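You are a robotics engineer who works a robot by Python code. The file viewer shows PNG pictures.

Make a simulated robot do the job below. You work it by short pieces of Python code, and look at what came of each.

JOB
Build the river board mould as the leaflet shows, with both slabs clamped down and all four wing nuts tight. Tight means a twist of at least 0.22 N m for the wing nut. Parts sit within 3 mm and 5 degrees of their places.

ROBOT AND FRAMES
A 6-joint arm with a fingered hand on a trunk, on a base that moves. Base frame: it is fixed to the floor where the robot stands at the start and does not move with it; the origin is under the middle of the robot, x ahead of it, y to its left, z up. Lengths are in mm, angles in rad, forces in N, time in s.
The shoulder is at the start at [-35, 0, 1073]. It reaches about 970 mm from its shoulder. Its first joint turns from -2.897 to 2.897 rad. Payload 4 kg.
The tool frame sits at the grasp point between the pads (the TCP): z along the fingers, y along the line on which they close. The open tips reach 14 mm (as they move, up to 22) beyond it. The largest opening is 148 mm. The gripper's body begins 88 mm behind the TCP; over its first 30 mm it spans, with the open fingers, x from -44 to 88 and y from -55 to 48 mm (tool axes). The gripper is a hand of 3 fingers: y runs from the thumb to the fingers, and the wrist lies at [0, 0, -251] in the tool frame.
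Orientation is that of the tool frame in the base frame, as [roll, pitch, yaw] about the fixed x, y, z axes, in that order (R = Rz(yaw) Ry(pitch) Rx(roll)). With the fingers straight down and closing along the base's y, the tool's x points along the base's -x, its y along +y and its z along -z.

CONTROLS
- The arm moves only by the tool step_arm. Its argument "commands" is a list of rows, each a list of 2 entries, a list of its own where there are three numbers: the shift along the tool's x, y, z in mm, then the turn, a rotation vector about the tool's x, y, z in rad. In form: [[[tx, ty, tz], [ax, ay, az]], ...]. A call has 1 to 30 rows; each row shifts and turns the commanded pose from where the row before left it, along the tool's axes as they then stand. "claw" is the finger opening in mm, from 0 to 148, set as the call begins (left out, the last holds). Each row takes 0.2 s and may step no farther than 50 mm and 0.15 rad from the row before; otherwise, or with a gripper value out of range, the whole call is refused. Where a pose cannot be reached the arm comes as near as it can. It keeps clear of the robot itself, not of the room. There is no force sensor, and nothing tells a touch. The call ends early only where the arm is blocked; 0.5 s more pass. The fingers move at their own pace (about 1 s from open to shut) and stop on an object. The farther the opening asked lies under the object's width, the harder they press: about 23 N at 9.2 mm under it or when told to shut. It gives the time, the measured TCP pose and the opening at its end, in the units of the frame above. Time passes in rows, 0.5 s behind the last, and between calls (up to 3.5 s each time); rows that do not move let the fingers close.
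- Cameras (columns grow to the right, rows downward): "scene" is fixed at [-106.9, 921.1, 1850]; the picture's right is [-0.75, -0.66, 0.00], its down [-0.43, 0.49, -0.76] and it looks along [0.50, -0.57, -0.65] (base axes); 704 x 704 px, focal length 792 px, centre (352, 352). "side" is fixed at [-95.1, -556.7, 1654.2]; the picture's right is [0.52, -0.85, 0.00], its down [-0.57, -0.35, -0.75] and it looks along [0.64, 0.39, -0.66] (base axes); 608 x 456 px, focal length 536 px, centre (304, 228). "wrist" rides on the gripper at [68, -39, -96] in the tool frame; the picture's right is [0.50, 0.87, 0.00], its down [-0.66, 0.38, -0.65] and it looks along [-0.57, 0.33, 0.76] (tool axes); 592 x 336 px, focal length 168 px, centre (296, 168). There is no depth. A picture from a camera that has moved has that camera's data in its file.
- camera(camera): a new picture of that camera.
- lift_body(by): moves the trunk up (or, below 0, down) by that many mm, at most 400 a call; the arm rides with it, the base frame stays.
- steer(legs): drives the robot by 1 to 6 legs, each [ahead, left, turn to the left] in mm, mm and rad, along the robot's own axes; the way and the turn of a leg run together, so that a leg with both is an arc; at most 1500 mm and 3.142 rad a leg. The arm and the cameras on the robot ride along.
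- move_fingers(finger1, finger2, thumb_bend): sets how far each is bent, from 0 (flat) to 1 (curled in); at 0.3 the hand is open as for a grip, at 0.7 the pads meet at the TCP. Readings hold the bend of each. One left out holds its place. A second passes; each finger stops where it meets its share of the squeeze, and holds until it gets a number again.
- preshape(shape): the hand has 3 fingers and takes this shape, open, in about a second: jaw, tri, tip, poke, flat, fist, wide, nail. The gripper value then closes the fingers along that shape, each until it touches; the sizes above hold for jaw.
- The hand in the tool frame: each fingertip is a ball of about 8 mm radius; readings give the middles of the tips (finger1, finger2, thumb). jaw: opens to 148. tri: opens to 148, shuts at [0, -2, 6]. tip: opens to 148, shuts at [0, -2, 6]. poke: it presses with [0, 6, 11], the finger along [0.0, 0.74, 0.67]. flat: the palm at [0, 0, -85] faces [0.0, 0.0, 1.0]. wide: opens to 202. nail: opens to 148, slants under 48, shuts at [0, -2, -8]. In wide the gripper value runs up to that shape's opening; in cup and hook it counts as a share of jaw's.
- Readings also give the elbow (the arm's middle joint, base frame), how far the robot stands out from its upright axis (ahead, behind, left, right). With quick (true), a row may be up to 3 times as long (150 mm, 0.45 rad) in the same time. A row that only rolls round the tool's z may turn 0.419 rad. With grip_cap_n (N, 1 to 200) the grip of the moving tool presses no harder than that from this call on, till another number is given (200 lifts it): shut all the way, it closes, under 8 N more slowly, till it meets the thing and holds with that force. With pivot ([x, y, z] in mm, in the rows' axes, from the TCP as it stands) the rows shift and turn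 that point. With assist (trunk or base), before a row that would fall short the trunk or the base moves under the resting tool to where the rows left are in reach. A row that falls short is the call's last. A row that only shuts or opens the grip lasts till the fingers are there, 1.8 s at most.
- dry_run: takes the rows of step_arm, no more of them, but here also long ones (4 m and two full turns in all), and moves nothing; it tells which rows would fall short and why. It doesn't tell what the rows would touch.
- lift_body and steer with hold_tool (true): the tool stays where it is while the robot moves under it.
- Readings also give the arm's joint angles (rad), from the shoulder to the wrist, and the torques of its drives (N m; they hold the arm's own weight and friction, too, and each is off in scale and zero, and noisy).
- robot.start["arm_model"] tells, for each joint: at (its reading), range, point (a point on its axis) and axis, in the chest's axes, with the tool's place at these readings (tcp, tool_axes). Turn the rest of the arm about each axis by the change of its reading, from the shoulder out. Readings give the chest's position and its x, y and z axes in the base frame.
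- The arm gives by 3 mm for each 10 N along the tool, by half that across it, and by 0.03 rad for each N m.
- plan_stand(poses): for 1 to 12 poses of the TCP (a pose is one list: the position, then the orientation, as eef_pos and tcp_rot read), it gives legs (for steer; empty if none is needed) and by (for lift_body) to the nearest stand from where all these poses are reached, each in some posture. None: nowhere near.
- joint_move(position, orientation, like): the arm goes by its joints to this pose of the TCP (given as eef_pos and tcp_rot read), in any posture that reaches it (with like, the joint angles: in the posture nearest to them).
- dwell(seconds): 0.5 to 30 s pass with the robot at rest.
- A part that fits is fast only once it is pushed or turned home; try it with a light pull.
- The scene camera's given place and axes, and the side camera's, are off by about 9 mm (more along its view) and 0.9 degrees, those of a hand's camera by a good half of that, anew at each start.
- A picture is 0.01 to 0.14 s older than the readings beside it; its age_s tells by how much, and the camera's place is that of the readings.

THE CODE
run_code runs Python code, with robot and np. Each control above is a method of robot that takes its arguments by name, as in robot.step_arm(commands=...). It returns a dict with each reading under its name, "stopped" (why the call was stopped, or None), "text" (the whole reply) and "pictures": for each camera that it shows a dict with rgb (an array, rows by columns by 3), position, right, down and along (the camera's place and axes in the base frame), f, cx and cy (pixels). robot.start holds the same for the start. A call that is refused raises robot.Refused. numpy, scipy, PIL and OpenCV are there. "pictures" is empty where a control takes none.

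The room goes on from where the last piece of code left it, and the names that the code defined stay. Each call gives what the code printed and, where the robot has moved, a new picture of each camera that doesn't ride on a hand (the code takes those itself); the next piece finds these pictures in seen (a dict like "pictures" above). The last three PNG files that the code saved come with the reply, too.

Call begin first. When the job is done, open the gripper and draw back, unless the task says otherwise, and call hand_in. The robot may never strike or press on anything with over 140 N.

Request:
begin()

```text
The code runs in /workdir/runs/start0.
time_s: 0.0
eef_pos: [387.2, -45.6, 1132.5]
tcp_rot: [3.141, 0.001, 3.141]
width: 148.1
shape: jaw
bend: [0.3, 0.3, 0.3]
fingertips: [[70.6, 41.2, 6.3], [-71.1, 40.8, 5.4], [-0.3, -82.1, 5.7]]
joint angles: [0.124, -0.049, 0.0, 1.724, 0.021, 1.299, -1.7]
joint torques: [0.34, -13.7, 0.18, -10.39, -0.04, -0.05, 0.03]
elbow: [45.0, -2.0, 1439.7]
trunk travel left (down, up): [-225.0, 92.0]
robot x, y, heading: [-4.5, 1.7, -0.003]
stands out: [471.0, 302.0, 352.0, 260.0]
chest position: [-63.8, 0.1, 1078.5]
chest axes: [[0.9857, 0.0, -0.1686], [0.0, 1.0, 0.0], [0.1686, 0.0, 0.9857]]
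at 0 s; pictures: scene, side
```

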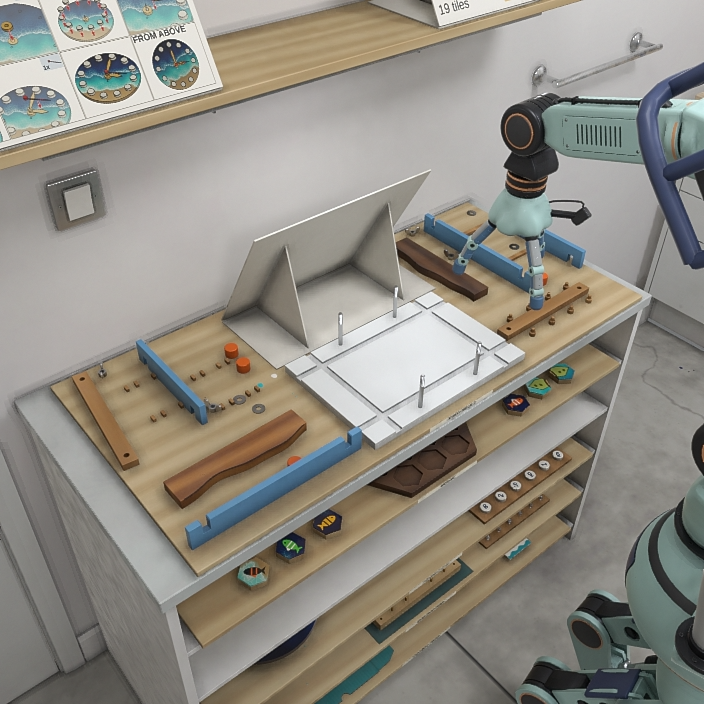

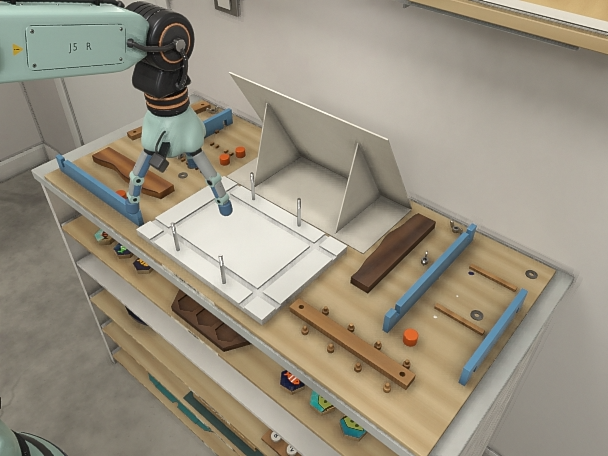

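```python
import numpy as np, json
from PIL import Image
print({k:(v if k not in('pictures','text') else None) for k,v in robot.start.items()})
for k,p in robot.start['pictures'].items():
    print(k,{a:b for a,b in p.items() if a!='rgb'})
    im=Image.fromarray(p['rgb']); im.resize((im.width*2,im.height*2),Image.LANCZOS).save(f'{k}_0.png')
r=robot.camera(camera='wrist')
p=r['pictures']['wrist']; print({a:b for a,b in p.items() if a!='rgb'})
im=Image.fromarray(p['rgb']); im.resize((im.width*2,im.height*2),Image.LANCZOS).save('w.png')
print([m for m in dir(robot) if not m.startswith('_')])
```

```text
{'stopped': None, 'text': None, 'time_s': 0.0, 'eef_pos': [387.2, -45.6, 1132.5], 'tcp_rot': [3.141, 0.001, 3.141], 'width': 148.1, 'shape': 'jaw', 'bend': [0.3, 0.3, 0.3], 'fingertips': [[70.6, 41.2, 6.3], [-71.1, 40.8, 5.4], [-0.3, -82.1, 5.7]], 'joint angles': [0.124, -0.049, 0.0, 1.724, 0.021, 1.299, -1.7], 'joint torques': [0.34, -13.7, 0.18, -10.39, -0.04, -0.05, 0.03], 'elbow': [45.0, -2.0, 1439.7], 'trunk travel left (down, up)': [-225.0, 92.0], 'robot x, y, heading': [-4.5, 1.7, -0.003], 'stands out': [471.0, 302.0, 352.0, 260.0], 'chest position': [-63.8, 0.1, 1078.5], 'chest axes': [[0.9857, 0.0, -0.1686], [0.0, 1.0, 0.0], [0.1686, 0.0, 0.9857]], 'pictures': None, 'arm_model': {'at': [0.12444, -0.04974, 0.0, 1.72491, 0.02182, 1.29818, -1.69943], 'range': [[-2.86234, 2.86234], [-1.46608, 2.05949], [0.0, 0.0], [0.03491, 2.56563], [-2.86234, 2.86234], [-2.00713, 2.00713], [-3.00197, 3.00197]], 'point': [[30.0, 0.0, -167.5], [30.0, 0.0, 0.0], [24.5, 0.7, 112.2], [49.2, -2.4, 375.8], [162.3, -16.5, 402.1], [394.2, -45.6, 377.6], [406.0, -45.6, 308.6]], 'axis': [[0.0, 0.0, -1.0], [0.1241, 0.9923, 0.0], [0.0, 0.0, 0.0], [0.1241, 0.9923, 0.0], [0.9869, -0.1235, -0.1042],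 [0.1264, 0.9917, 0.0216], [0.1688, 0.0, -0.9857]], 'slides': [False, False, False, False, False, False, False], 'tcp': [436.5, -45.6, 130.6], 'tool_axes': [[-0.9857, 0.0, -0.1688], [0.0, 1.0, 0.0], [0.1688, 0.0, -0.9857]]}}
scene {'position': array([-106.9,  921.1, 1850. ]), 'right': array([-0.7537, -0.6573,  0.    ]), 'down': array([-0.4264,  0.489 , -0.761 ]), 'along': array([ 0.5002, -0.5735, -0.6488]), 'f': 792.3, 'cx': 352.0, 'cy': 352.0, 'age_s': 0.082}
wrist {'position': array([ 320. ,  -86.2, 1229.4]), 'right': array([-4.998e-01,  8.661e-01, -4.000e-04]), 'down': array([0.6544, 0.3779, 0.6548]), 'along': array([ 0.5674,  0.327 , -0.7557]), 'f': 167.6, 'cx': 296.0, 'cy': 168.0, 'age_s': 0.037}
side {'position': array([ -95.1, -556.7, 1654.2]), 'right': array([ 0.5216, -0.8532,  0.    ]), 'down': array([-0.5663, -0.3462, -0.7479]), 'along': array([ 0.6381,  0.3902, -0.6638]), 'f': 535.5, 'cx': 304.0, 'cy': 228.0, 'age_s': 0.092}
{'position': array([ 320. ,  -86.2, 1229.4]), 'right': array([-4.998e-01,  8.661e-01, -4.000e-04]), 'down': array([0.6544, 0.3779, 0.6548]), 'along': array([ 0.5674,  0.327 , -0.7557]), 'f': 167.6, 'cx': 296.0, 'cy': 168.0, 'age_s': 0.037}
['Refused', 'start']
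at 0 s; pictures: wrist_0.png, side_0.png, w.png
```

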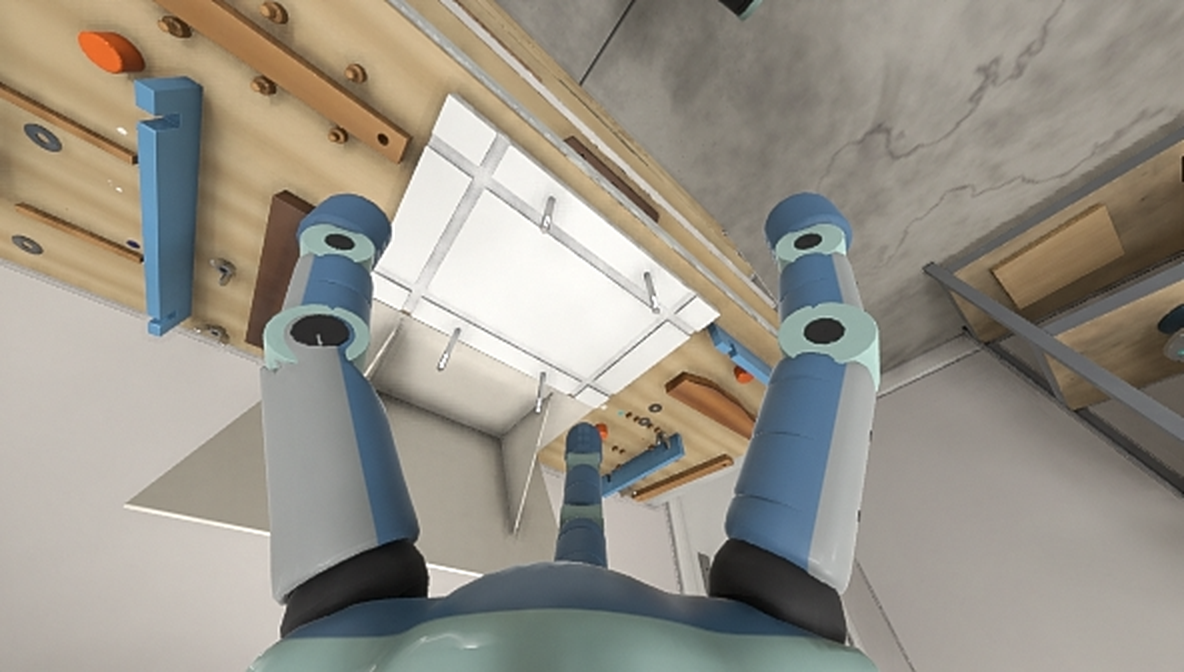

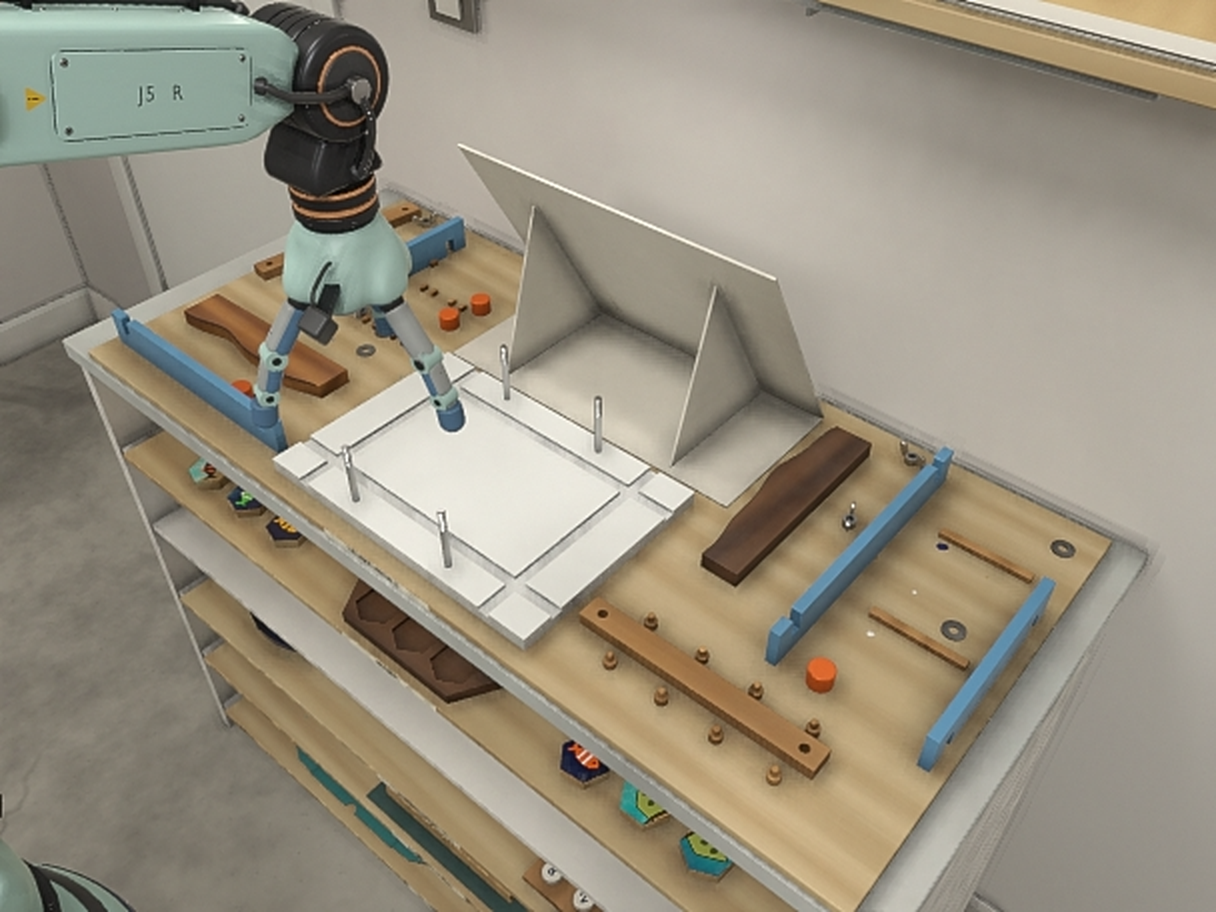

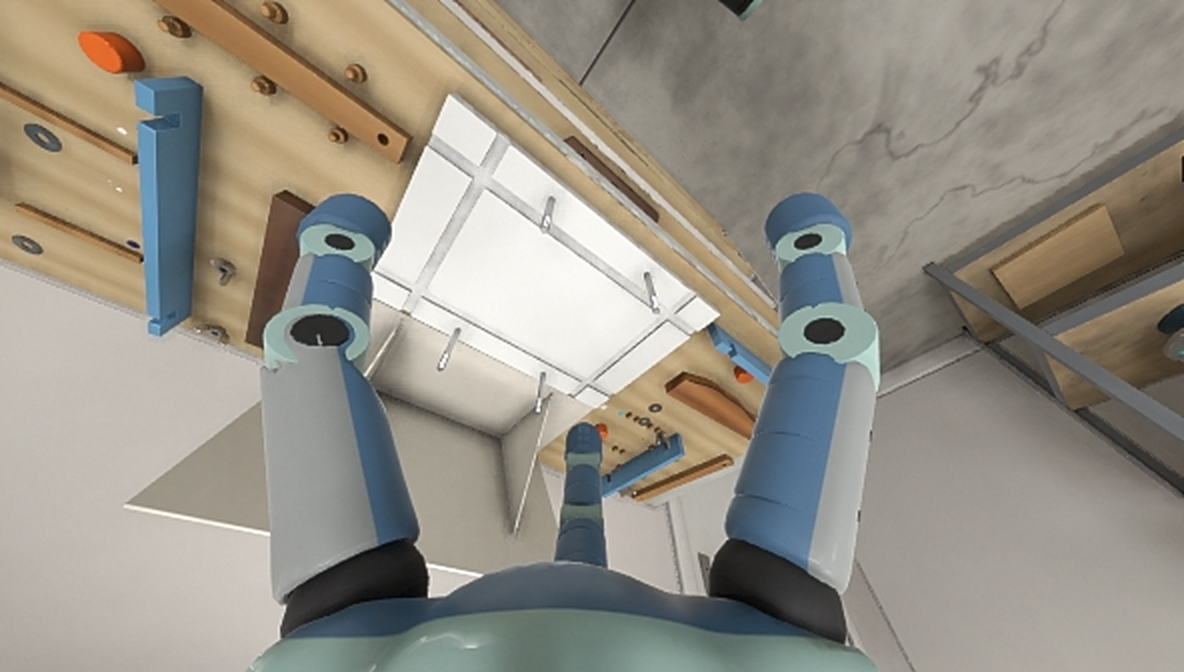

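```python
import cv2
from scipy.spatial.transform import Rotation as Rot
def ray(p,u,v):
    d=np.array(p['along'])+np.array(p['right'])*(u-p['cx'])/p['f']+np.array(p['down'])*(v-p['cy'])/p['f']
    return np.array(p['position'],float),d/np.linalg.norm(d)
def tri(*obs):
    A=np.zeros((3,3));b=np.zeros(3);rs=[]
    for p,u,v in obs:
        o,d=ray(p,u,v);M=np.eye(3)-np.outer(d,d);A+=M;b+=M@o;rs.append((o,M))
    x=np.linalg.solve(A,b)
    return x,[round(float(np.linalg.norm(M@(x-o))),1) for o,M in rs]
def onz(p,u,v,z):
    o,d=ray(p,u,v);return o+d*(z-o[2])/d[2]
def proj(p,X):
    X=np.array(X,float)-p['position'];z=X@p['along']
    return np.stack([p['cx']+p['f']*(X@p['right'])/z,p['cy']+p['f']*(X@p['down'])/z],-1)
def crop(p,box,s,name):
    im=Image.fromarray(p['rgb']).crop(box); im.resize((im.width*s,im.height*s),Image.LANCZOS).save(name)
S0=robot.start['pictures']['scene'];D0=robot.start['pictures']['side']
crop(S0,(0,280,400,620),3,'a.png');crop(S0,(220,150,660,470),3,'b.png')
np.set_printoptions(precision=1,suppress=True)
print('plate TL',tri((S0,255,240),(D0,230,73)))
print('plate TR',tri((S0,430,171),(D0,387.5,140)))
print('base front left',tri((S0,376,444),(D0,137,231)))
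print('base front right',tri((S0,524,354),(D0,263,318)))
print('base back right',tri((S0,432,293),(D0,346,246)))
print('table right back',tri((S0,470,200),(D0,555,271)))
print('plate BL', tri((S0,223,319),(D0,272,150)))
```

```text
plate TL (array([ 770.9,  165.3, 1122.9]), [0.5, 0.5])
plate TR (array([ 708.7, -244.8, 1114.8]), [3.6, 3.6])
base front left (array([459.2, 209.9, 872.2]), [1.2, 1.2])
base front right (array([ 403.2, -161. ,  866.8]), [2.8, 2.8])
base back right (array([ 652.5, -202.2,  869. ]), [3.3, 3.3])
table right back (array([ 826.9, -597.9,  853.8]), [2.3, 2.3])
plate BL (array([903. , 149.5, 863.6]), [9.9, 9.9])
at 0 s; pictures: a.png, b.png
```

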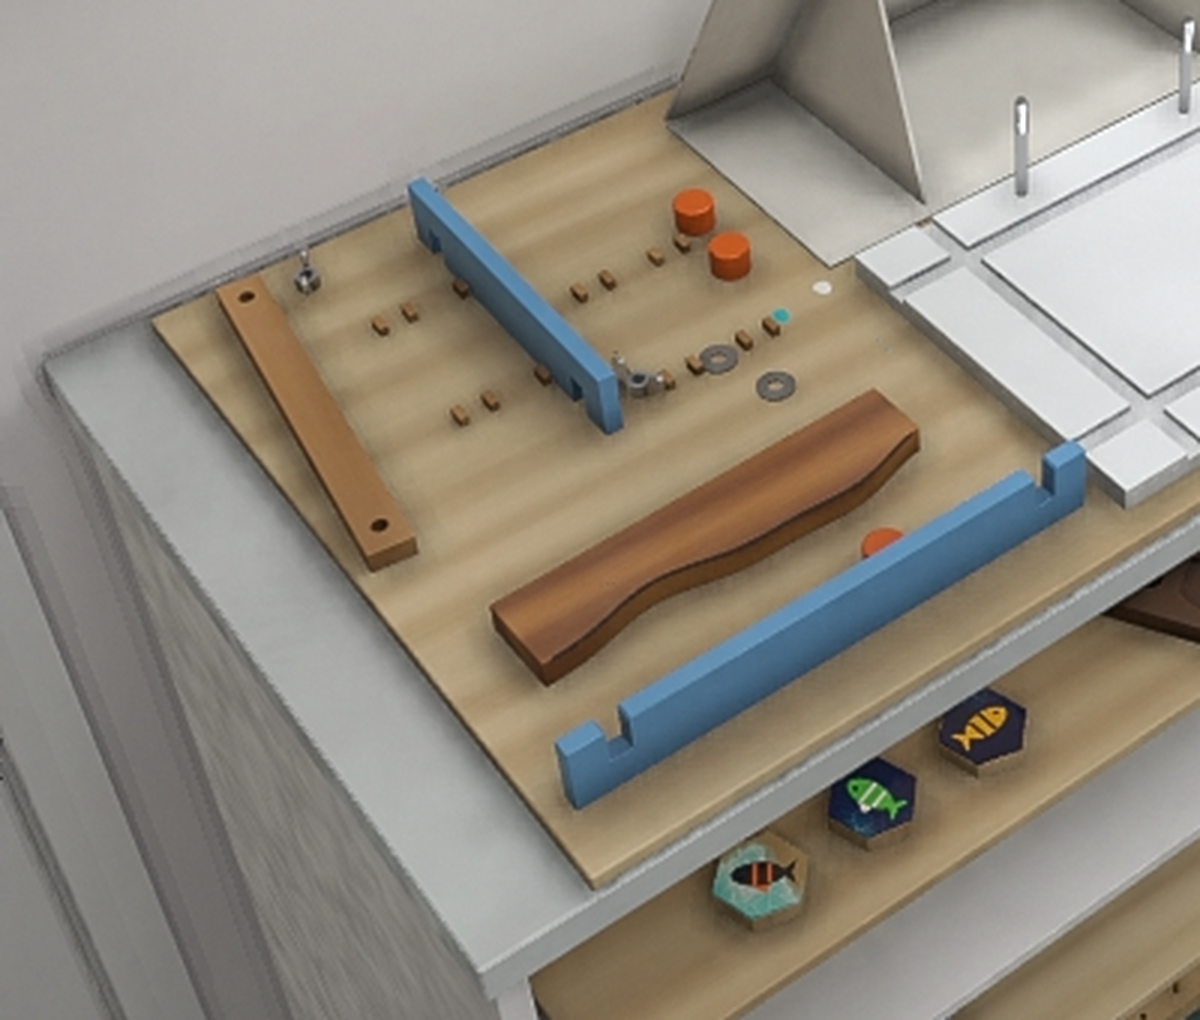

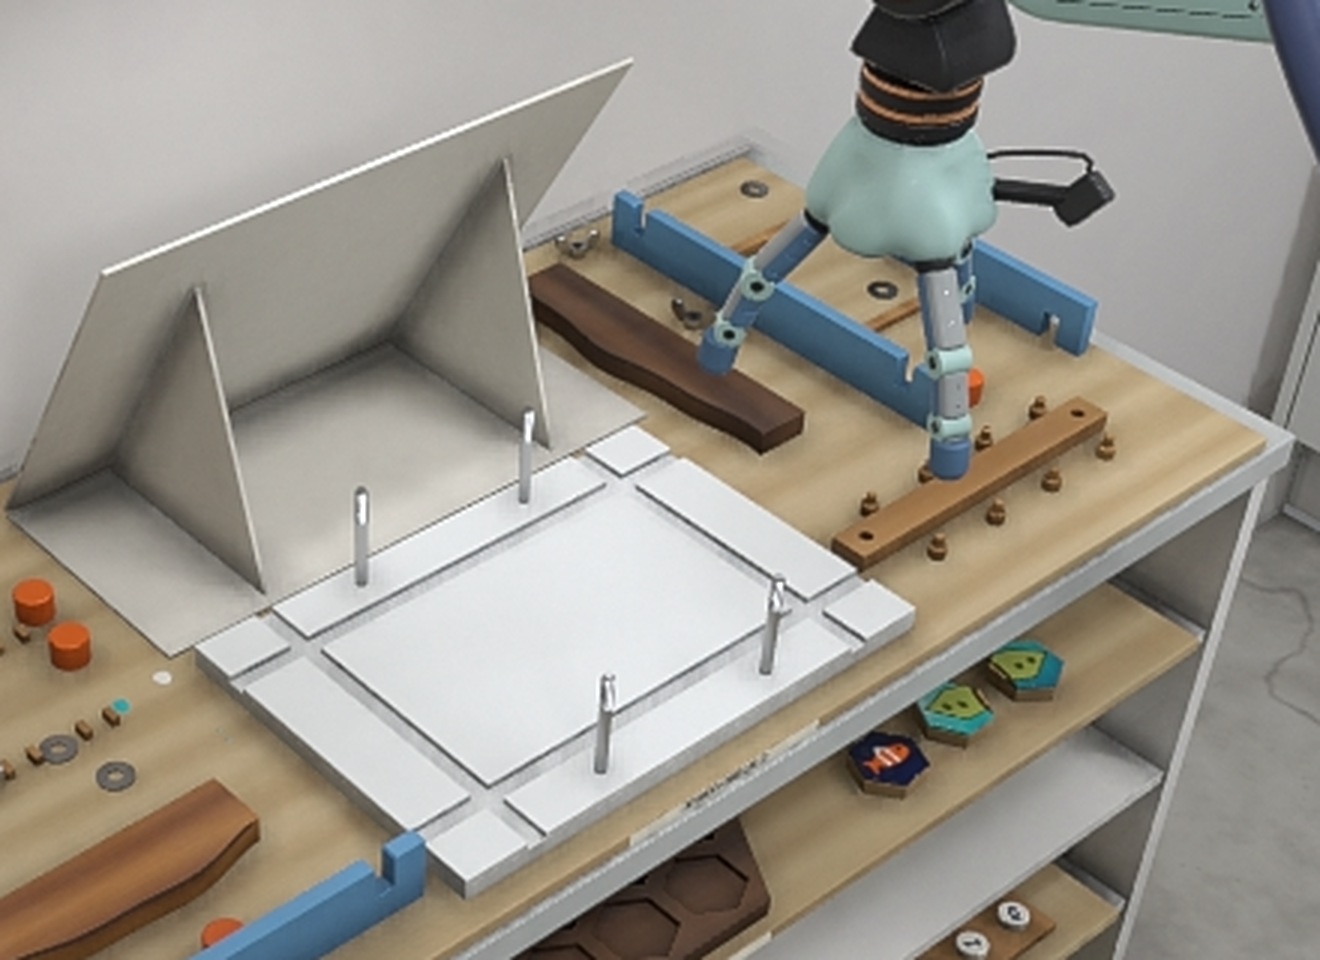

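```python
import datetime
last=dict(robot.start)
def Rof(r): return Rot.from_euler('xyz',r['tcp_rot']).as_matrix()
def Pof(r): return np.array(r['eef_pos'],float)
def Rdown(yaw):  # yaw=0: start orientation, tool y along +y
    return Rot.from_euler('z',yaw).as_matrix()@np.diag([-1.,1,-1])
def eul(R): return Rot.from_matrix(R).as_euler('xyz').tolist()
def rows_between(p0,R0,p1,R1,step=40,astep=0.14):
    rv=Rot.from_matrix(R0.T@R1).as_rotvec()
    n=int(max(1,np.ceil(np.linalg.norm(p1-p0)/step),np.ceil(np.linalg.norm(rv)/astep)))
    rows=[];R=R0.copy();dR=Rot.from_rotvec(rv/n).as_matrix()
    for i in range(n):
        rows.append([(R.T@((p1-p0)/n)).tolist(),(rv/n).tolist()]);R=R@dR
    return rows
print(tri((S0,430,171),(D0,387.5,140)))
for n,(u,v) in dict(tbl_bl=(15,398),tbl_fl=(162,603),tbl_fr=(651,296),mat_bl=(51,386),mat_fl=(198,575),mat_fr=(642,296),mat_br=(470,200)).items(): print(n,onz(S0,u,v,850))
for n,(u,v) in dict(tbl_br=(574,275),mat_br=(555,271),tbl_fl=(32,171),mat_fl=(44,177)).items(): print(n,onz(D0,u,v,850))
r=robot.dry_run(commands=rows_between(Pof(last),Rof(last),np.array([740,0,1250.]),Rdown(2.5),step=400,astep=1.4)); print(r['text'])
r=robot.dry_run(commands=rows_between(Pof(last),Rof(last),np.array([740,0,1250.]),Rdown(-3.0),step=400,astep=1.4)); print(r['text'])
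print(robot.plan_stand(poses=[[780,0,1150]+eul(Rdown(-2.8))])['text'])
```

```text
(array([ 708.7, -244.8, 1114.8]), [3.6, 3.6])
tbl_bl [1041.8  537.9  850. ]
tbl_fl [506.5 627.8 850. ]
tbl_fr [ 306.4 -517.7  850. ]
mat_bl [1020.4  476.8  850. ]
mat_fl [503.4 564.1 850. ]
mat_fr [ 320.8 -505.2  850. ]
mat_br [ 827.4 -600.8  850. ]
tbl_br [ 843.5 -634.3  850. ]
mat_br [ 834.9 -598.4  850. ]
tbl_fl [501.6 627.8 850. ]
mat_fl [500.4 579.8 850. ]
would fall short: row 2 (row 2: joint 5, 6 at its end (1 is at the shoulder); short by 167.0 mm and 1.117 rad; no clear posture reaches the last pose from here; it does with the base 300.0 mm ahead and 0.0 to the left; with assist the robot looks for a place from which the rows are in reach)
fingertips at the last pose, as now bent (base frame): [[773.0, -75.0, 1244.0], [659.0, 10.0, 1244.0], [790.0, 66.0, 1244.0]]
would fall short: row 2, 3 (row 2: joint 5 at its end (1 is at the shoulder); short by 42.0 mm and 0.314 rad; no clear posture reaches the last pose from here; it does with the base 300.0 mm ahead and 0.0 to the left; with assist the robot looks for a place from which the rows are in reach)
fingertips at the last pose, as now bent (base frame): [[817.0, -30.0, 1244.0], [676.0, -50.0, 1244.0], [729.0, 82.0, 1244.0]]
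legs: None
by: None
at 0 s; pictures: scene, side
```

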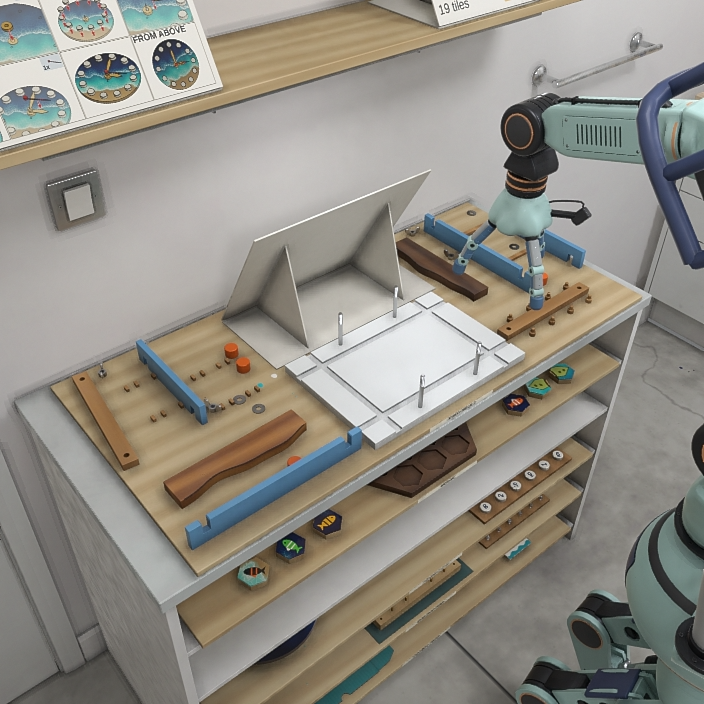

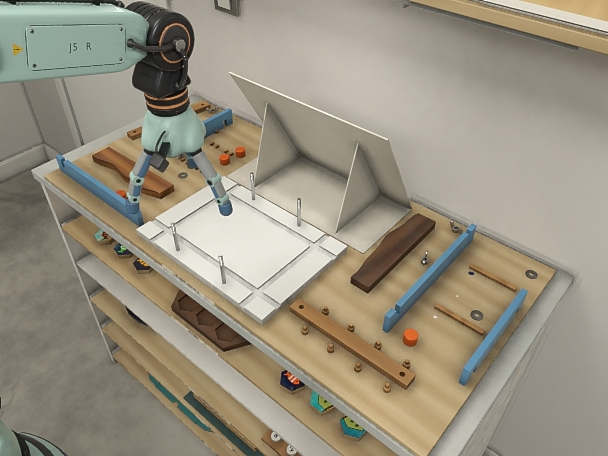

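```python
th=-np.arctan2(200,1146)
ex=np.array([np.cos(th),np.sin(th),0]);ey=np.array([-np.sin(th),np.cos(th),0])
def T(p): p=np.array(p,float); return np.stack([p@ex,p@ey,p[...,2]],-1)
print('table',[T(x) for x in ([1041.8,537.9,850],[506.5,627.8,850],[306.4,-517.7,850],[843.5,-634,850])])
print('plate',T([770.9,165.3,1122.9]),T([708.7,-244.8,1114.8]),T([903,149.5,863]))
def line2(o1,o2):
    A=[];b=[]
    for p,u,v in (o1,o2):
        o,d=ray(p,u,v);o=T(o);d=T(d);n=np.array([-d[2],d[0]]);A.append(n);b.append(n@o[[0,2]])
    return np.linalg.solve(A,b)
print('shelf front lower edge',line2((S0,100,142),(D0,560,40)),line2((S0,400,58),(D0,460,16)))
AM=robot.start['arm_model']
def fk(q,r=None,pts=False):
    r=r or last
    R=np.eye(3);t=np.zeros(3);P=[]
    for i in range(7):
        a=np.array(AM['axis'][i]);p=np.array(AM['point'][i])
        P.append(R@p+t)
        if i==2: continue
        Ri=Rot.from_rotvec(a/np.linalg.norm(a)*(q[i]-AM['at'][i])).as_matrix()
        t=t+R@(p-Ri@p);R=R@Ri
    C=np.array(r['chest axes']).T;c=np.array(r['chest position'])
    pos=C@(R@np.array(AM['tcp'])+t)+c;RR=C@R@np.array(AM['tool_axes']).T
    if pts: return pos,RR,np.array([C@x+c for x in P])
    return pos,RR
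print(fk(last['joint angles'],pts=True))
crop(S0,(0,0,704,250),2,'a.png');crop(D0,(300,0,608,120),4,'b.png')
```

```text
table [array([933.8, 709. , 850. ]), array([391. , 705.5, 850. ]), array([ 390.8, -457.3,  850. ]), array([ 939.9, -479.5,  850. ])]
plate [ 731.   295.4 1122.9] [ 740.2 -119.3 1114.8] [863.9 302.5 863. ]
shelf front lower edge [ 663.2 1402.1] [ 595.1 1424.9]
(array([ 388.6,  -45.5, 1133.6]), array([[-1., -0., -0.],
       [-0.,  1., -0.],
       [ 0., -0., -1.]]), array([[ -62.5,    0.1,  908.3],
       [ -34.2,    0.1, 1073.4],
       [ -20.7,    0.8, 1185. ],
       [  48.3,   -2.3, 1440.6],
       [ 164.2,  -16.4, 1447.4],
       [ 388.7,  -45.4, 1384.2],
       [ 388.7,  -45.4, 1314.2]]))
at 0 s; pictures: a.png, b.png
```

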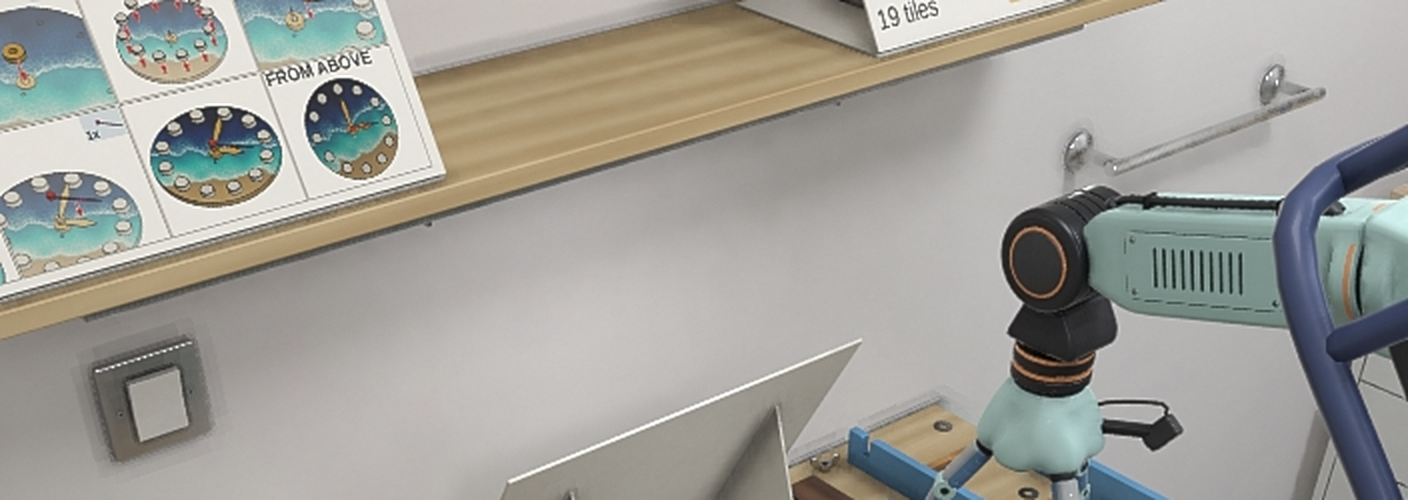

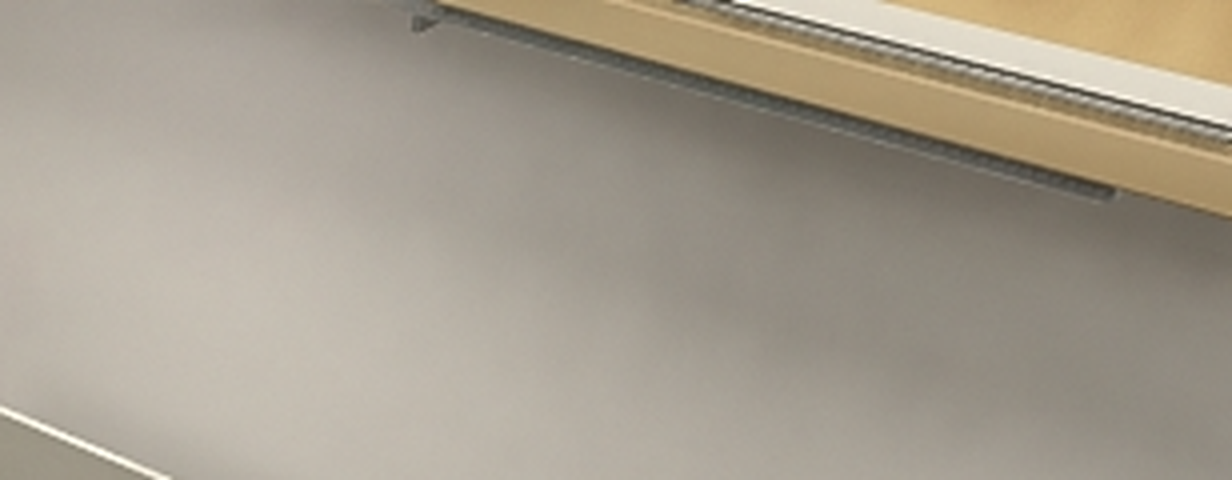

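```python
RT=np.stack([ex,ey,[0,0,1]],1)   # table -> base
def B(p): return RT@np.array(p,float)
def upd(r):
    global last
    if 'eef_pos' in r: last=r
    return r
def st(r=None):
    r=r or last
    R=RT.T@Rof(r)
    print('t',r['time_s'],'T',np.round(T(Pof(r)),1),'z-axis',np.round(R[:,2],3).tolist(),'yaw',round(float(np.degrees(np.arctan2(-R[0,1],R[1,1]))),1),'w',r['width'],'q',r['joint angles'],'stopped',r['stopped'])
def step(rows,**k):
    r=None
    for i in range(0,len(rows),30):
        r=upd(robot.step_arm(commands=rows[i:i+30],**k))
        if r['stopped']: print('STOP',r['stopped']);break
    return r
def wr(name=None,s=2):
    p=robot.camera(camera='wrist')['pictures']['wrist']
    p['r']={k:v for k,v in last.items() if k not in('pictures',)}
    if name:
        im=Image.fromarray(p['rgb']); im.resize((im.width*s,im.height*s),Image.LANCZOS).save(name)
    return p
r=upd(robot.preshape(shape='fist'));print(r['text'])
W=[wr('a.png')]
R1=Rot.from_euler('y',-0.9).as_matrix()@Rdown(-0.5)
rows=rows_between(Pof(last),Rof(last),np.array([500,-45,1150.]),R1)
print(robot.dry_run(commands=rows)['text'])
r=step(rows);print(r['text'])
W.append(wr('b.png'))
```

```text
time_s: 1.6
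eef_pos: [387.2, -45.6, 1132.5]
tcp_rot: [3.141, 0.001, 3.141]
width: 0.0
shape: fist
bend: [0.85, 0.95, 1.0]
fingertips: [[-13.3, -7.1, -15.9], [13.8, -19.8, -34.7], [0.2, 33.0, -37.0]]
joint angles: [0.124, -0.049, 0.0, 1.724, 0.021, 1.299, -1.7]
joint torques: [0.17, -13.37, -0.12, -10.32, -0.03, -0.04, 0.01]
elbow: [45.0, -2.0, 1439.7]
trunk travel left (down, up): [-225.0, 92.0]
robot x, y, heading: [-4.5, 1.7, -0.003]
stands out: [439.0, 302.0, 352.0, 260.0]
chest position: [-63.8, 0.1, 1078.5]
chest axes: [[0.9857, 0.0, -0.1686], [0.0, 1.0, 0.0], [0.1686, 0.0, 0.9857]]
every row is in reach
fingertips at the last pose, as now bent (base frame): [[494.0, -58.0, 1167.0], [460.0, -56.0, 1155.0], [482.0, -16.0, 1186.0]]
time_s: 3.7
eef_pos: [501.2, -45.4, 1148.8]
tcp_rot: [2.6, 0.756, 2.422]
width: 0.0
shape: fist
bend: [0.86, 0.96, 1.0]
fingertips: [[-15.0, -6.9, -17.3], [14.1, -20.3, -36.0], [-0.5, 32.3, -38.9]]
joint angles: [0.15, -0.201, 0.0, 2.136, 0.752, 0.194, -1.888]
joint torques: [-0.54, -10.67, 0.16, -10.63, 0.27, -0.9, -0.08]
elbow: [-10.8, 4.6, 1449.0]
joints allow a turn about the tool's z of: [4.887, -1.222]
trunk travel left (down, up): [-225.0, 92.0]
robot x, y, heading: [-4.5, 1.7, -0.003]
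stands out: [507.0, 302.0, 352.0, 260.0]
chest position: [-63.8, 0.1, 1078.5]
chest axes: [[0.9857, 0.0, -0.1686], [0.0, 1.0, 0.0], [0.1686, 0.0, 0.9857]]
at 4 s; pictures: scene, side, a.png, b.png
```

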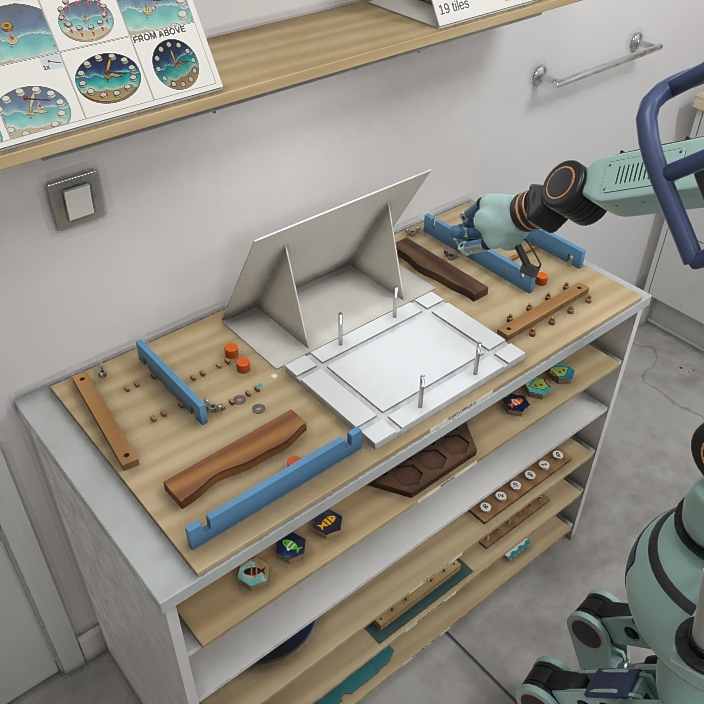

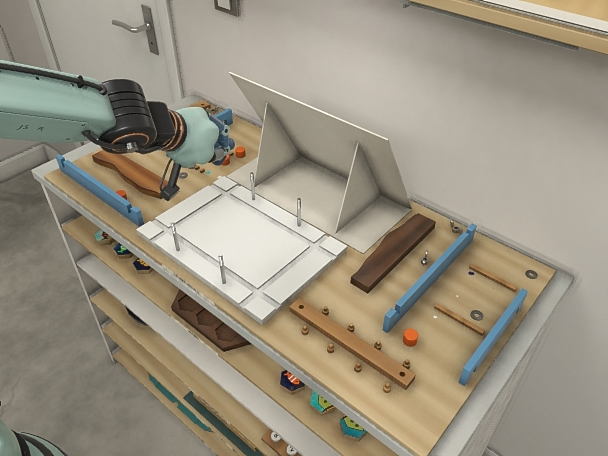

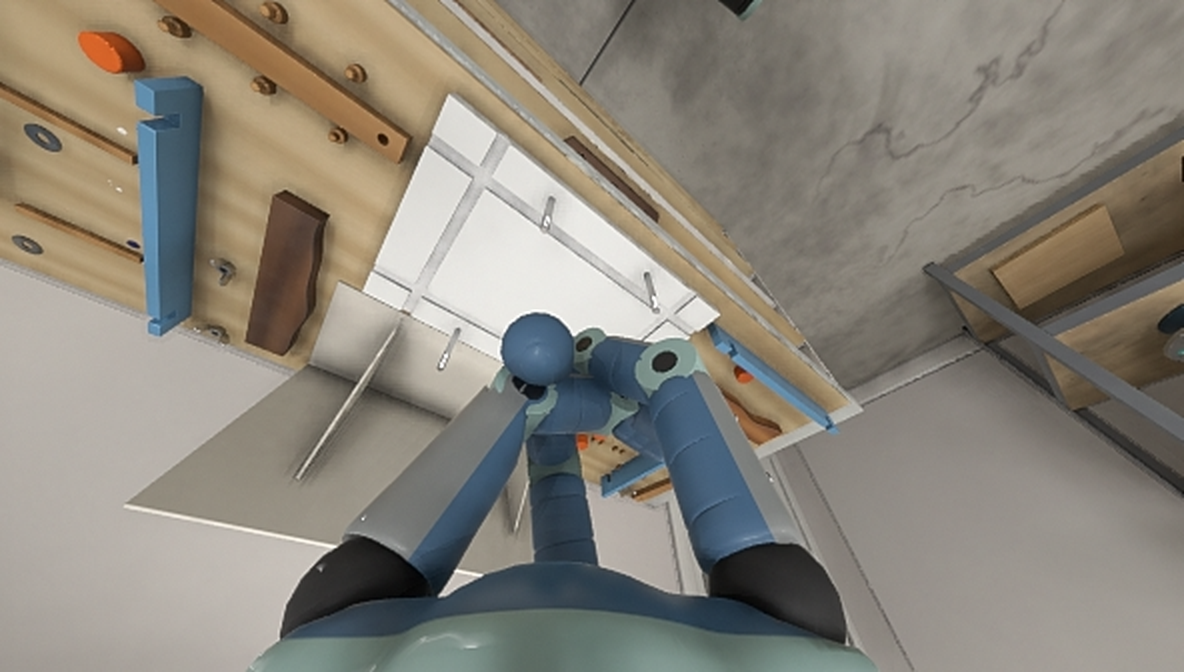

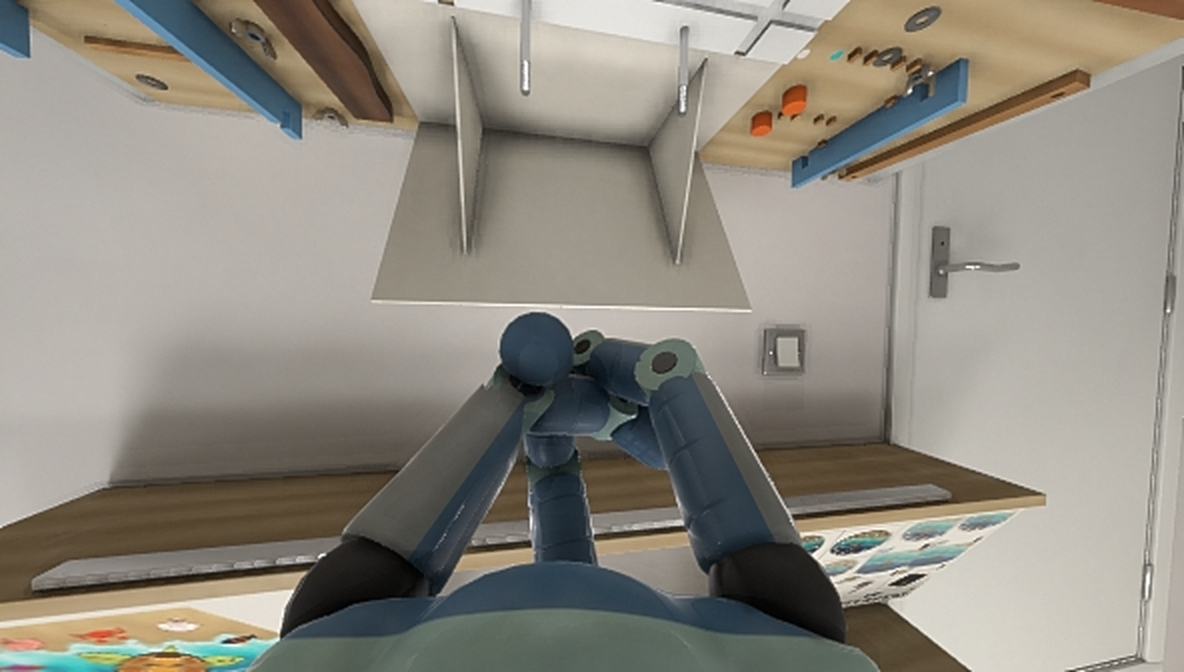

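```python
w=W[1]
def onX(p,u,v,X):
    o,d=ray(p,u,v);o=T(o);d=T(d);return o+d*(X-o[0])/d[0]
for X in (945,960):
  print([onX(w,u/2,v/2,X) for u,v in ((110,485),(890,443),(340,472))])
print(line2((S0,100,142),(w,400,260)),line2((S0,400,58),(w,100,294)),line2((D0,560,40),(w,100,294)))
print('strip',line2((D0,560,46),(w,100,283)))
print('plate top',T(tri((S0,255,240),(w,750/2,310/2),(D0,230,73))[0]),T(tri((S0,430,171),(w,372/2,299/2),(D0,387.5,140))[0]))
print('plate bot',T(tri((S0,223,319),(w,699/2,152/2))[0]),T(tri((w,418/2,123/2),(D0,411,208))[0]))
print('switch',T(tri((S0,77,199),(w,787/2,352/2))[0]))
print('table back edge',[T(onz(w,u/2,v/2,850)) for u,v in((160,112),(880,178))])
# trunk test
r=upd(robot.lift_body(by=-100));print(r['text'])
```

```text
[array([ 945. , -541.9, 1382.8]), array([ 945. ,  770.7, 1389.5]), array([ 945. , -261.5, 1383.3])]
[array([ 960. , -556.8, 1389. ]), array([ 960. ,  790.7, 1395.9]), array([ 960. , -268.9, 1389.5])]
[ 714.  1377.5] [ 701.4 1372.3] [ 715.5 1382.1]
strip [ 727.4 1370.3]
plate top [ 735.3  289.3 1124.4] [ 734.1 -122.5 1122.2]
plate bot [893.3 291.4 860. ] [ 864.3 -128.   888. ]
switch [ 934.3  506.8 1192.5]
table back edge [array([ 997.3, -518.1,  850. ]), array([938. , 701.3, 850. ])]
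time_s: 5.5
eef_pos: [501.7, -45.0, 1049.2]
tcp_rot: [2.598, 0.756, 2.421]
width: 0.0
shape: fist
bend: [0.86, 0.96, 1.0]
fingertips: [[-14.3, -7.7, -17.3], [14.8, -21.4, -36.2], [-0.4, 31.3, -40.5]]
joint angles: [0.157, -0.23, 0.0, 2.14, 0.822, 0.194, -1.955]
joint torques: [0.06, -9.57, 0.33, -11.0, 0.21, -0.77, -0.08]
elbow: [-3.9, 9.6, 1350.4]
trunk travel left (down, up): [-125.0, 192.0]
robot x, y, heading: [-4.5, 1.7, -0.003]
stands out: [507.0, 317.0, 352.0, 260.0]
chest position: [-65.1, -1.0, 983.7]
chest axes: [[0.9788, 0.0, -0.205], [0.0, 1.0, 0.0], [0.205, 0.0, 0.9788]]
at 5 s; pictures: scene, side
```

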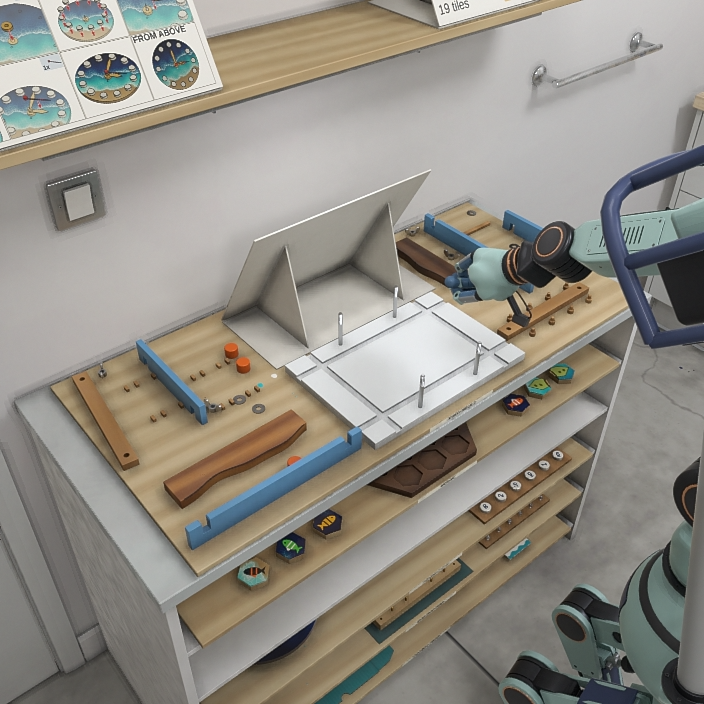

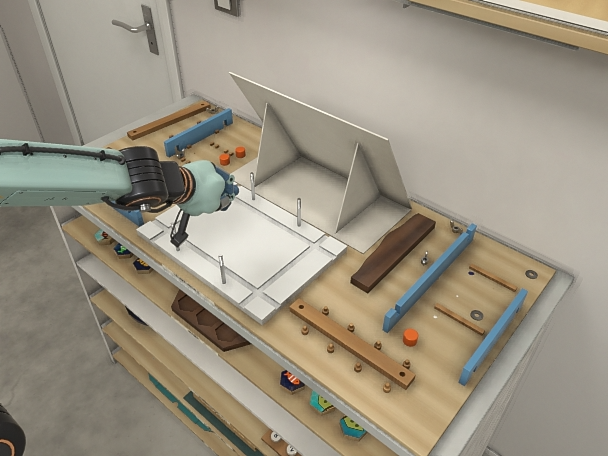

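```python
def RdT(yaw_deg,lean=0,lean_dir=0):
    # tool down, yaw in table frame; lean: tool z tilts toward direction lean_dir (deg, table frame)
    a=np.radians(lean_dir);ax=np.array([np.sin(a),-np.cos(a),0])
    return RT@Rot.from_rotvec(ax*np.radians(lean)).as_matrix()@Rdown(np.radians(yaw_deg))
for n,(u,v) in dict(nutL1=(102,373),nutL2=(213,408),wL1=(239,399),wL2=(258,409),pad1=(231,354),pad2=(243,369),pad3=(294,465),barL_a=(82,381),barL_b=(126,457)).items(): print(n,T(onz(S0,u,v,858)))
for n,(u,v) in dict(nutR1=(455,229),nutR2=(425,261),wR1=(531,274),wR2=(477,315),pad4=(410,341),barR_a=(302,308),barR_b=(402,376)).items(): print(n,T(onz(D0,u,v,858)))
for p,R in (([900,600,870],RdT(0)),([900,-400,870],RdT(0)),([800,85,870],RdT(0)),([740,85,900],RdT(0)),([780,400,870],RdT(0)),([860,85,1100],RdT(150,30))):
    r=robot.plan_stand(poses=[B(p).tolist()+eul(R)]);print(p,r['text'].replace('\n',' '))
```

```text
nutL1 [888.  558.4 858. ]
nutL2 [676.9 446.  858. ]
wL1 [667.3 397.4 858. ]
wL2 [624.3 385.1 858. ]
pad1 [782.4 341.3 858. ]
pad2 [731.3 347.2 858. ]
pad3 [477.1 412.4 858. ]
barL_a [890.7 597.  858. ]
barL_b [668.1 620.1 858. ]
nutR1 [ 895.9 -227.8  858. ]
nutR2 [ 764.8 -231.2  858. ]
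wR1 [ 875.5 -413.7  858. ]
wR2 [ 705.6 -382.   858. ]
pad4 [ 571.  -319.6  858. ]
barR_a [ 499.5 -121.9  858. ]
barR_b [ 500.2 -349.3  858. ]
[900, 600, 870] legs: [[750.0, 900.0, 0.0]] by: 0.0
[900, -400, 870] legs: [[450.0, -900.0, 0.0]] by: 0.0
[800, 85, 870] legs: None by: None
[740, 85, 900] legs: [[150.0, 225.0, 0.0], [0.0, 0.0, 0.262]] by: 100.0
[780, 400, 870] legs: [[750.0, 900.0, 0.0]] by: 100.0
[860, 85, 1100] legs: [[150.0, 225.0, 0.0], [0.0, 0.0, 1.571]] by: 100.0
at 5 s; pictures: scene, side
```

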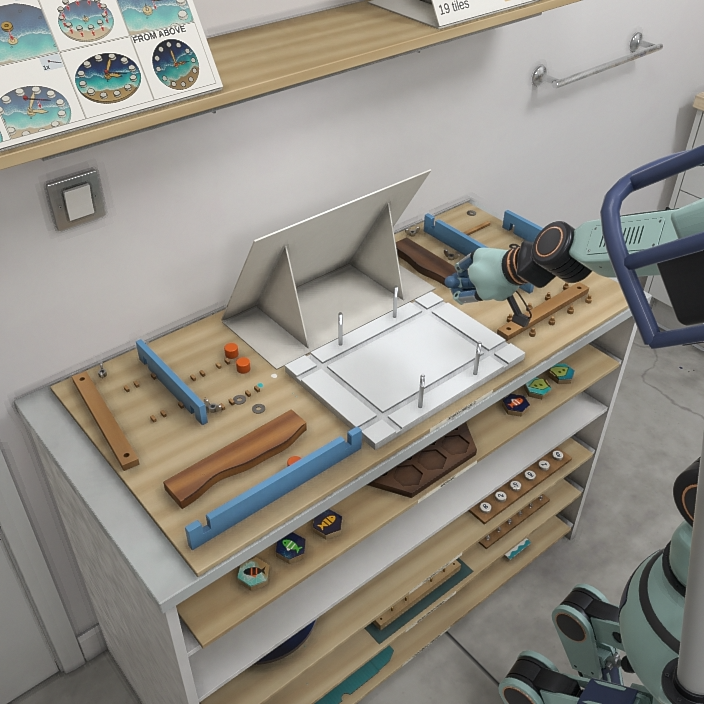

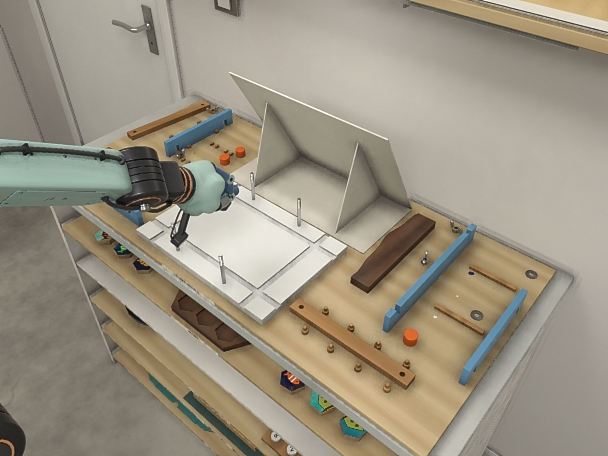

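```python
def goto(pT,R,step_=40,astep=0.14,dry=False,**k):
    rows=rows_between(Pof(last),Rof(last),B(pT),R,step_,astep)
    if dry:
        print(robot.dry_run(commands=rows_between(Pof(last),Rof(last),B(pT),R,150,0.4))['text']);return
    r=step(rows,**k);st();return r
goto([330,50,1050],RdT(0))
goto([300,50,1050],RdT(-110),dry=True)
goto([300,50,1050],RdT(110),dry=True)
print(last['text'])
```

```text
t 7.4 T [ 328.4   47.7 1050.9] z-axis [0.007, -0.002, -1.0] yaw -0.2 w 0.0 q [0.03, -0.25, 0.0, 1.871, 0.003, 1.307, -1.428] stopped None
every row is in reach
fingertips at the last pose, as now bent (base frame): [[291.0, -9.0, 1067.0], [294.0, 22.0, 1086.0], [333.0, -16.0, 1090.0]]
would fall short: row 5 (row 5: joint 6 at its end (1 is at the shoulder); short by 4.0 mm and 0.314 rad; another posture of the arm reaches the last pose; with assist the robot looks for a place from which the rows are in reach)
fingertips at the last pose, as now bent (base frame): [[310.0, 16.0, 1067.0], [328.0, -10.0, 1086.0], [274.0, -6.0, 1090.0]]
time_s: 7.4
eef_pos: [331.7, -9.5, 1050.9]
tcp_rot: [-3.14, 0.007, 2.965]
width: 0.0
shape: fist
bend: [0.86, 0.96, 1.0]
fingertips: [[-14.3, -7.7, -17.3], [14.8, -21.4, -36.2], [-0.4, 31.3, -40.5]]
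joint angles: [0.03, -0.25, 0.0, 1.871, 0.003, 1.307, -1.428]
joint torques: [0.74, -8.92, 0.1, -10.94, 0.07, 0.06, -0.02]
elbow: [-12.7, 1.6, 1350.6]
joints allow a turn about the tool's z of: [4.363, -1.571]
trunk travel left (down, up): [-125.0, 192.0]
robot x, y, heading: [-4.5, 1.7, -0.003]
stands out: [383.0, 317.0, 352.0, 260.0]
chest position: [-65.2, -1.0, 983.6]
chest axes: [[0.9788, 0.0, -0.2049], [0.0, 1.0, 0.0], [0.2049, 0.0, 0.9788]]
at 7 s; pictures: scene, side
```

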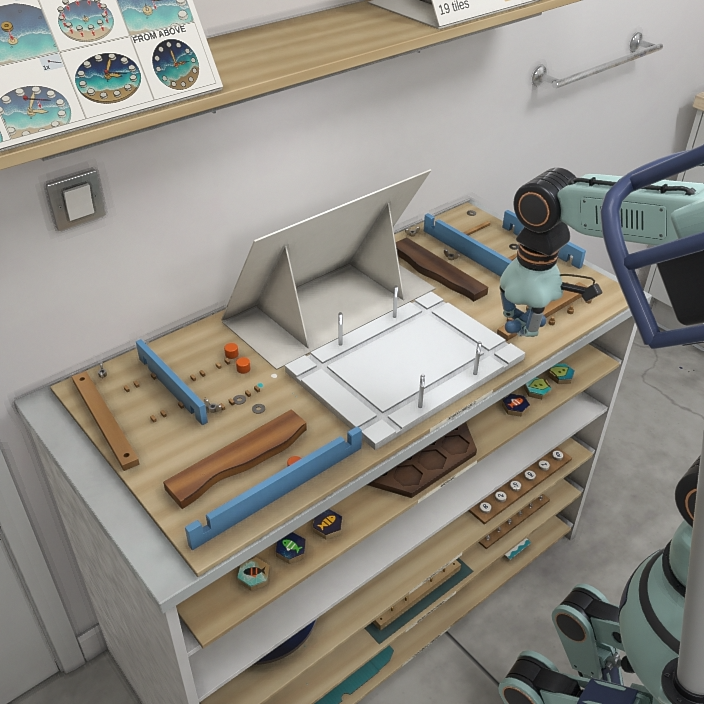

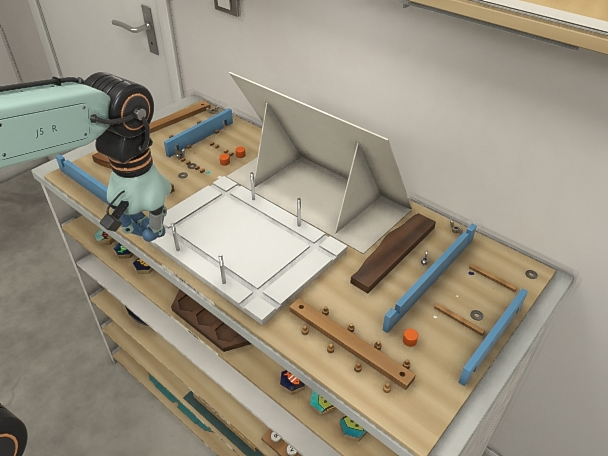

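```python
goto([330,50,1050],RdT(-100));W.append(wr('a.png'))
goto([330,50,1050],RdT(-200));W.append(wr('b.png'))
print(last['text'])
```

```text
t 10.5 T [ 329.7   51.6 1048.7] z-axis [-0.011, 0.001, -1.0] yaw -100.1 w 0.0 q [0.019, -0.232, 0.0, 1.859, 0.005, 1.316, 0.328] stopped None
t 13.6 T [ 331.    50.3 1050.3] z-axis [0.003, -0.0, -1.0] yaw 160.2 w 0.0 q [0.023, -0.236, 0.0, 1.859, 0.002, 1.312, 2.066] stopped None
time_s: 13.6
eef_pos: [334.7, -7.4, 1050.3]
tcp_rot: [-3.141, -0.003, -0.519]
width: 0.0
shape: fist
bend: [0.86, 0.96, 1.0]
fingertips: [[-15.6, -8.6, -18.3], [15.2, -20.9, -35.4], [0.1, 33.4, -39.0]]
joint angles: [0.023, -0.236, 0.0, 1.859, 0.002, 1.312, 2.066]
joint torques: [0.18, -10.19, 0.28, -10.37, 0.05, -0.08, -0.07]
elbow: [-8.3, 1.5, 1352.6]
joints allow a turn about the tool's z of: [0.873, -5.061]
trunk travel left (down, up): [-125.0, 192.0]
robot x, y, heading: [-4.5, 1.7, -0.003]
stands out: [444.0, 317.0, 352.0, 260.0]
chest position: [-65.2, -1.0, 983.6]
chest axes: [[0.9788, 0.0, -0.2049], [0.0, 1.0, 0.0], [0.2049, 0.0, 0.9788]]
at 14 s; pictures: scene, side, a.png, b.png
```

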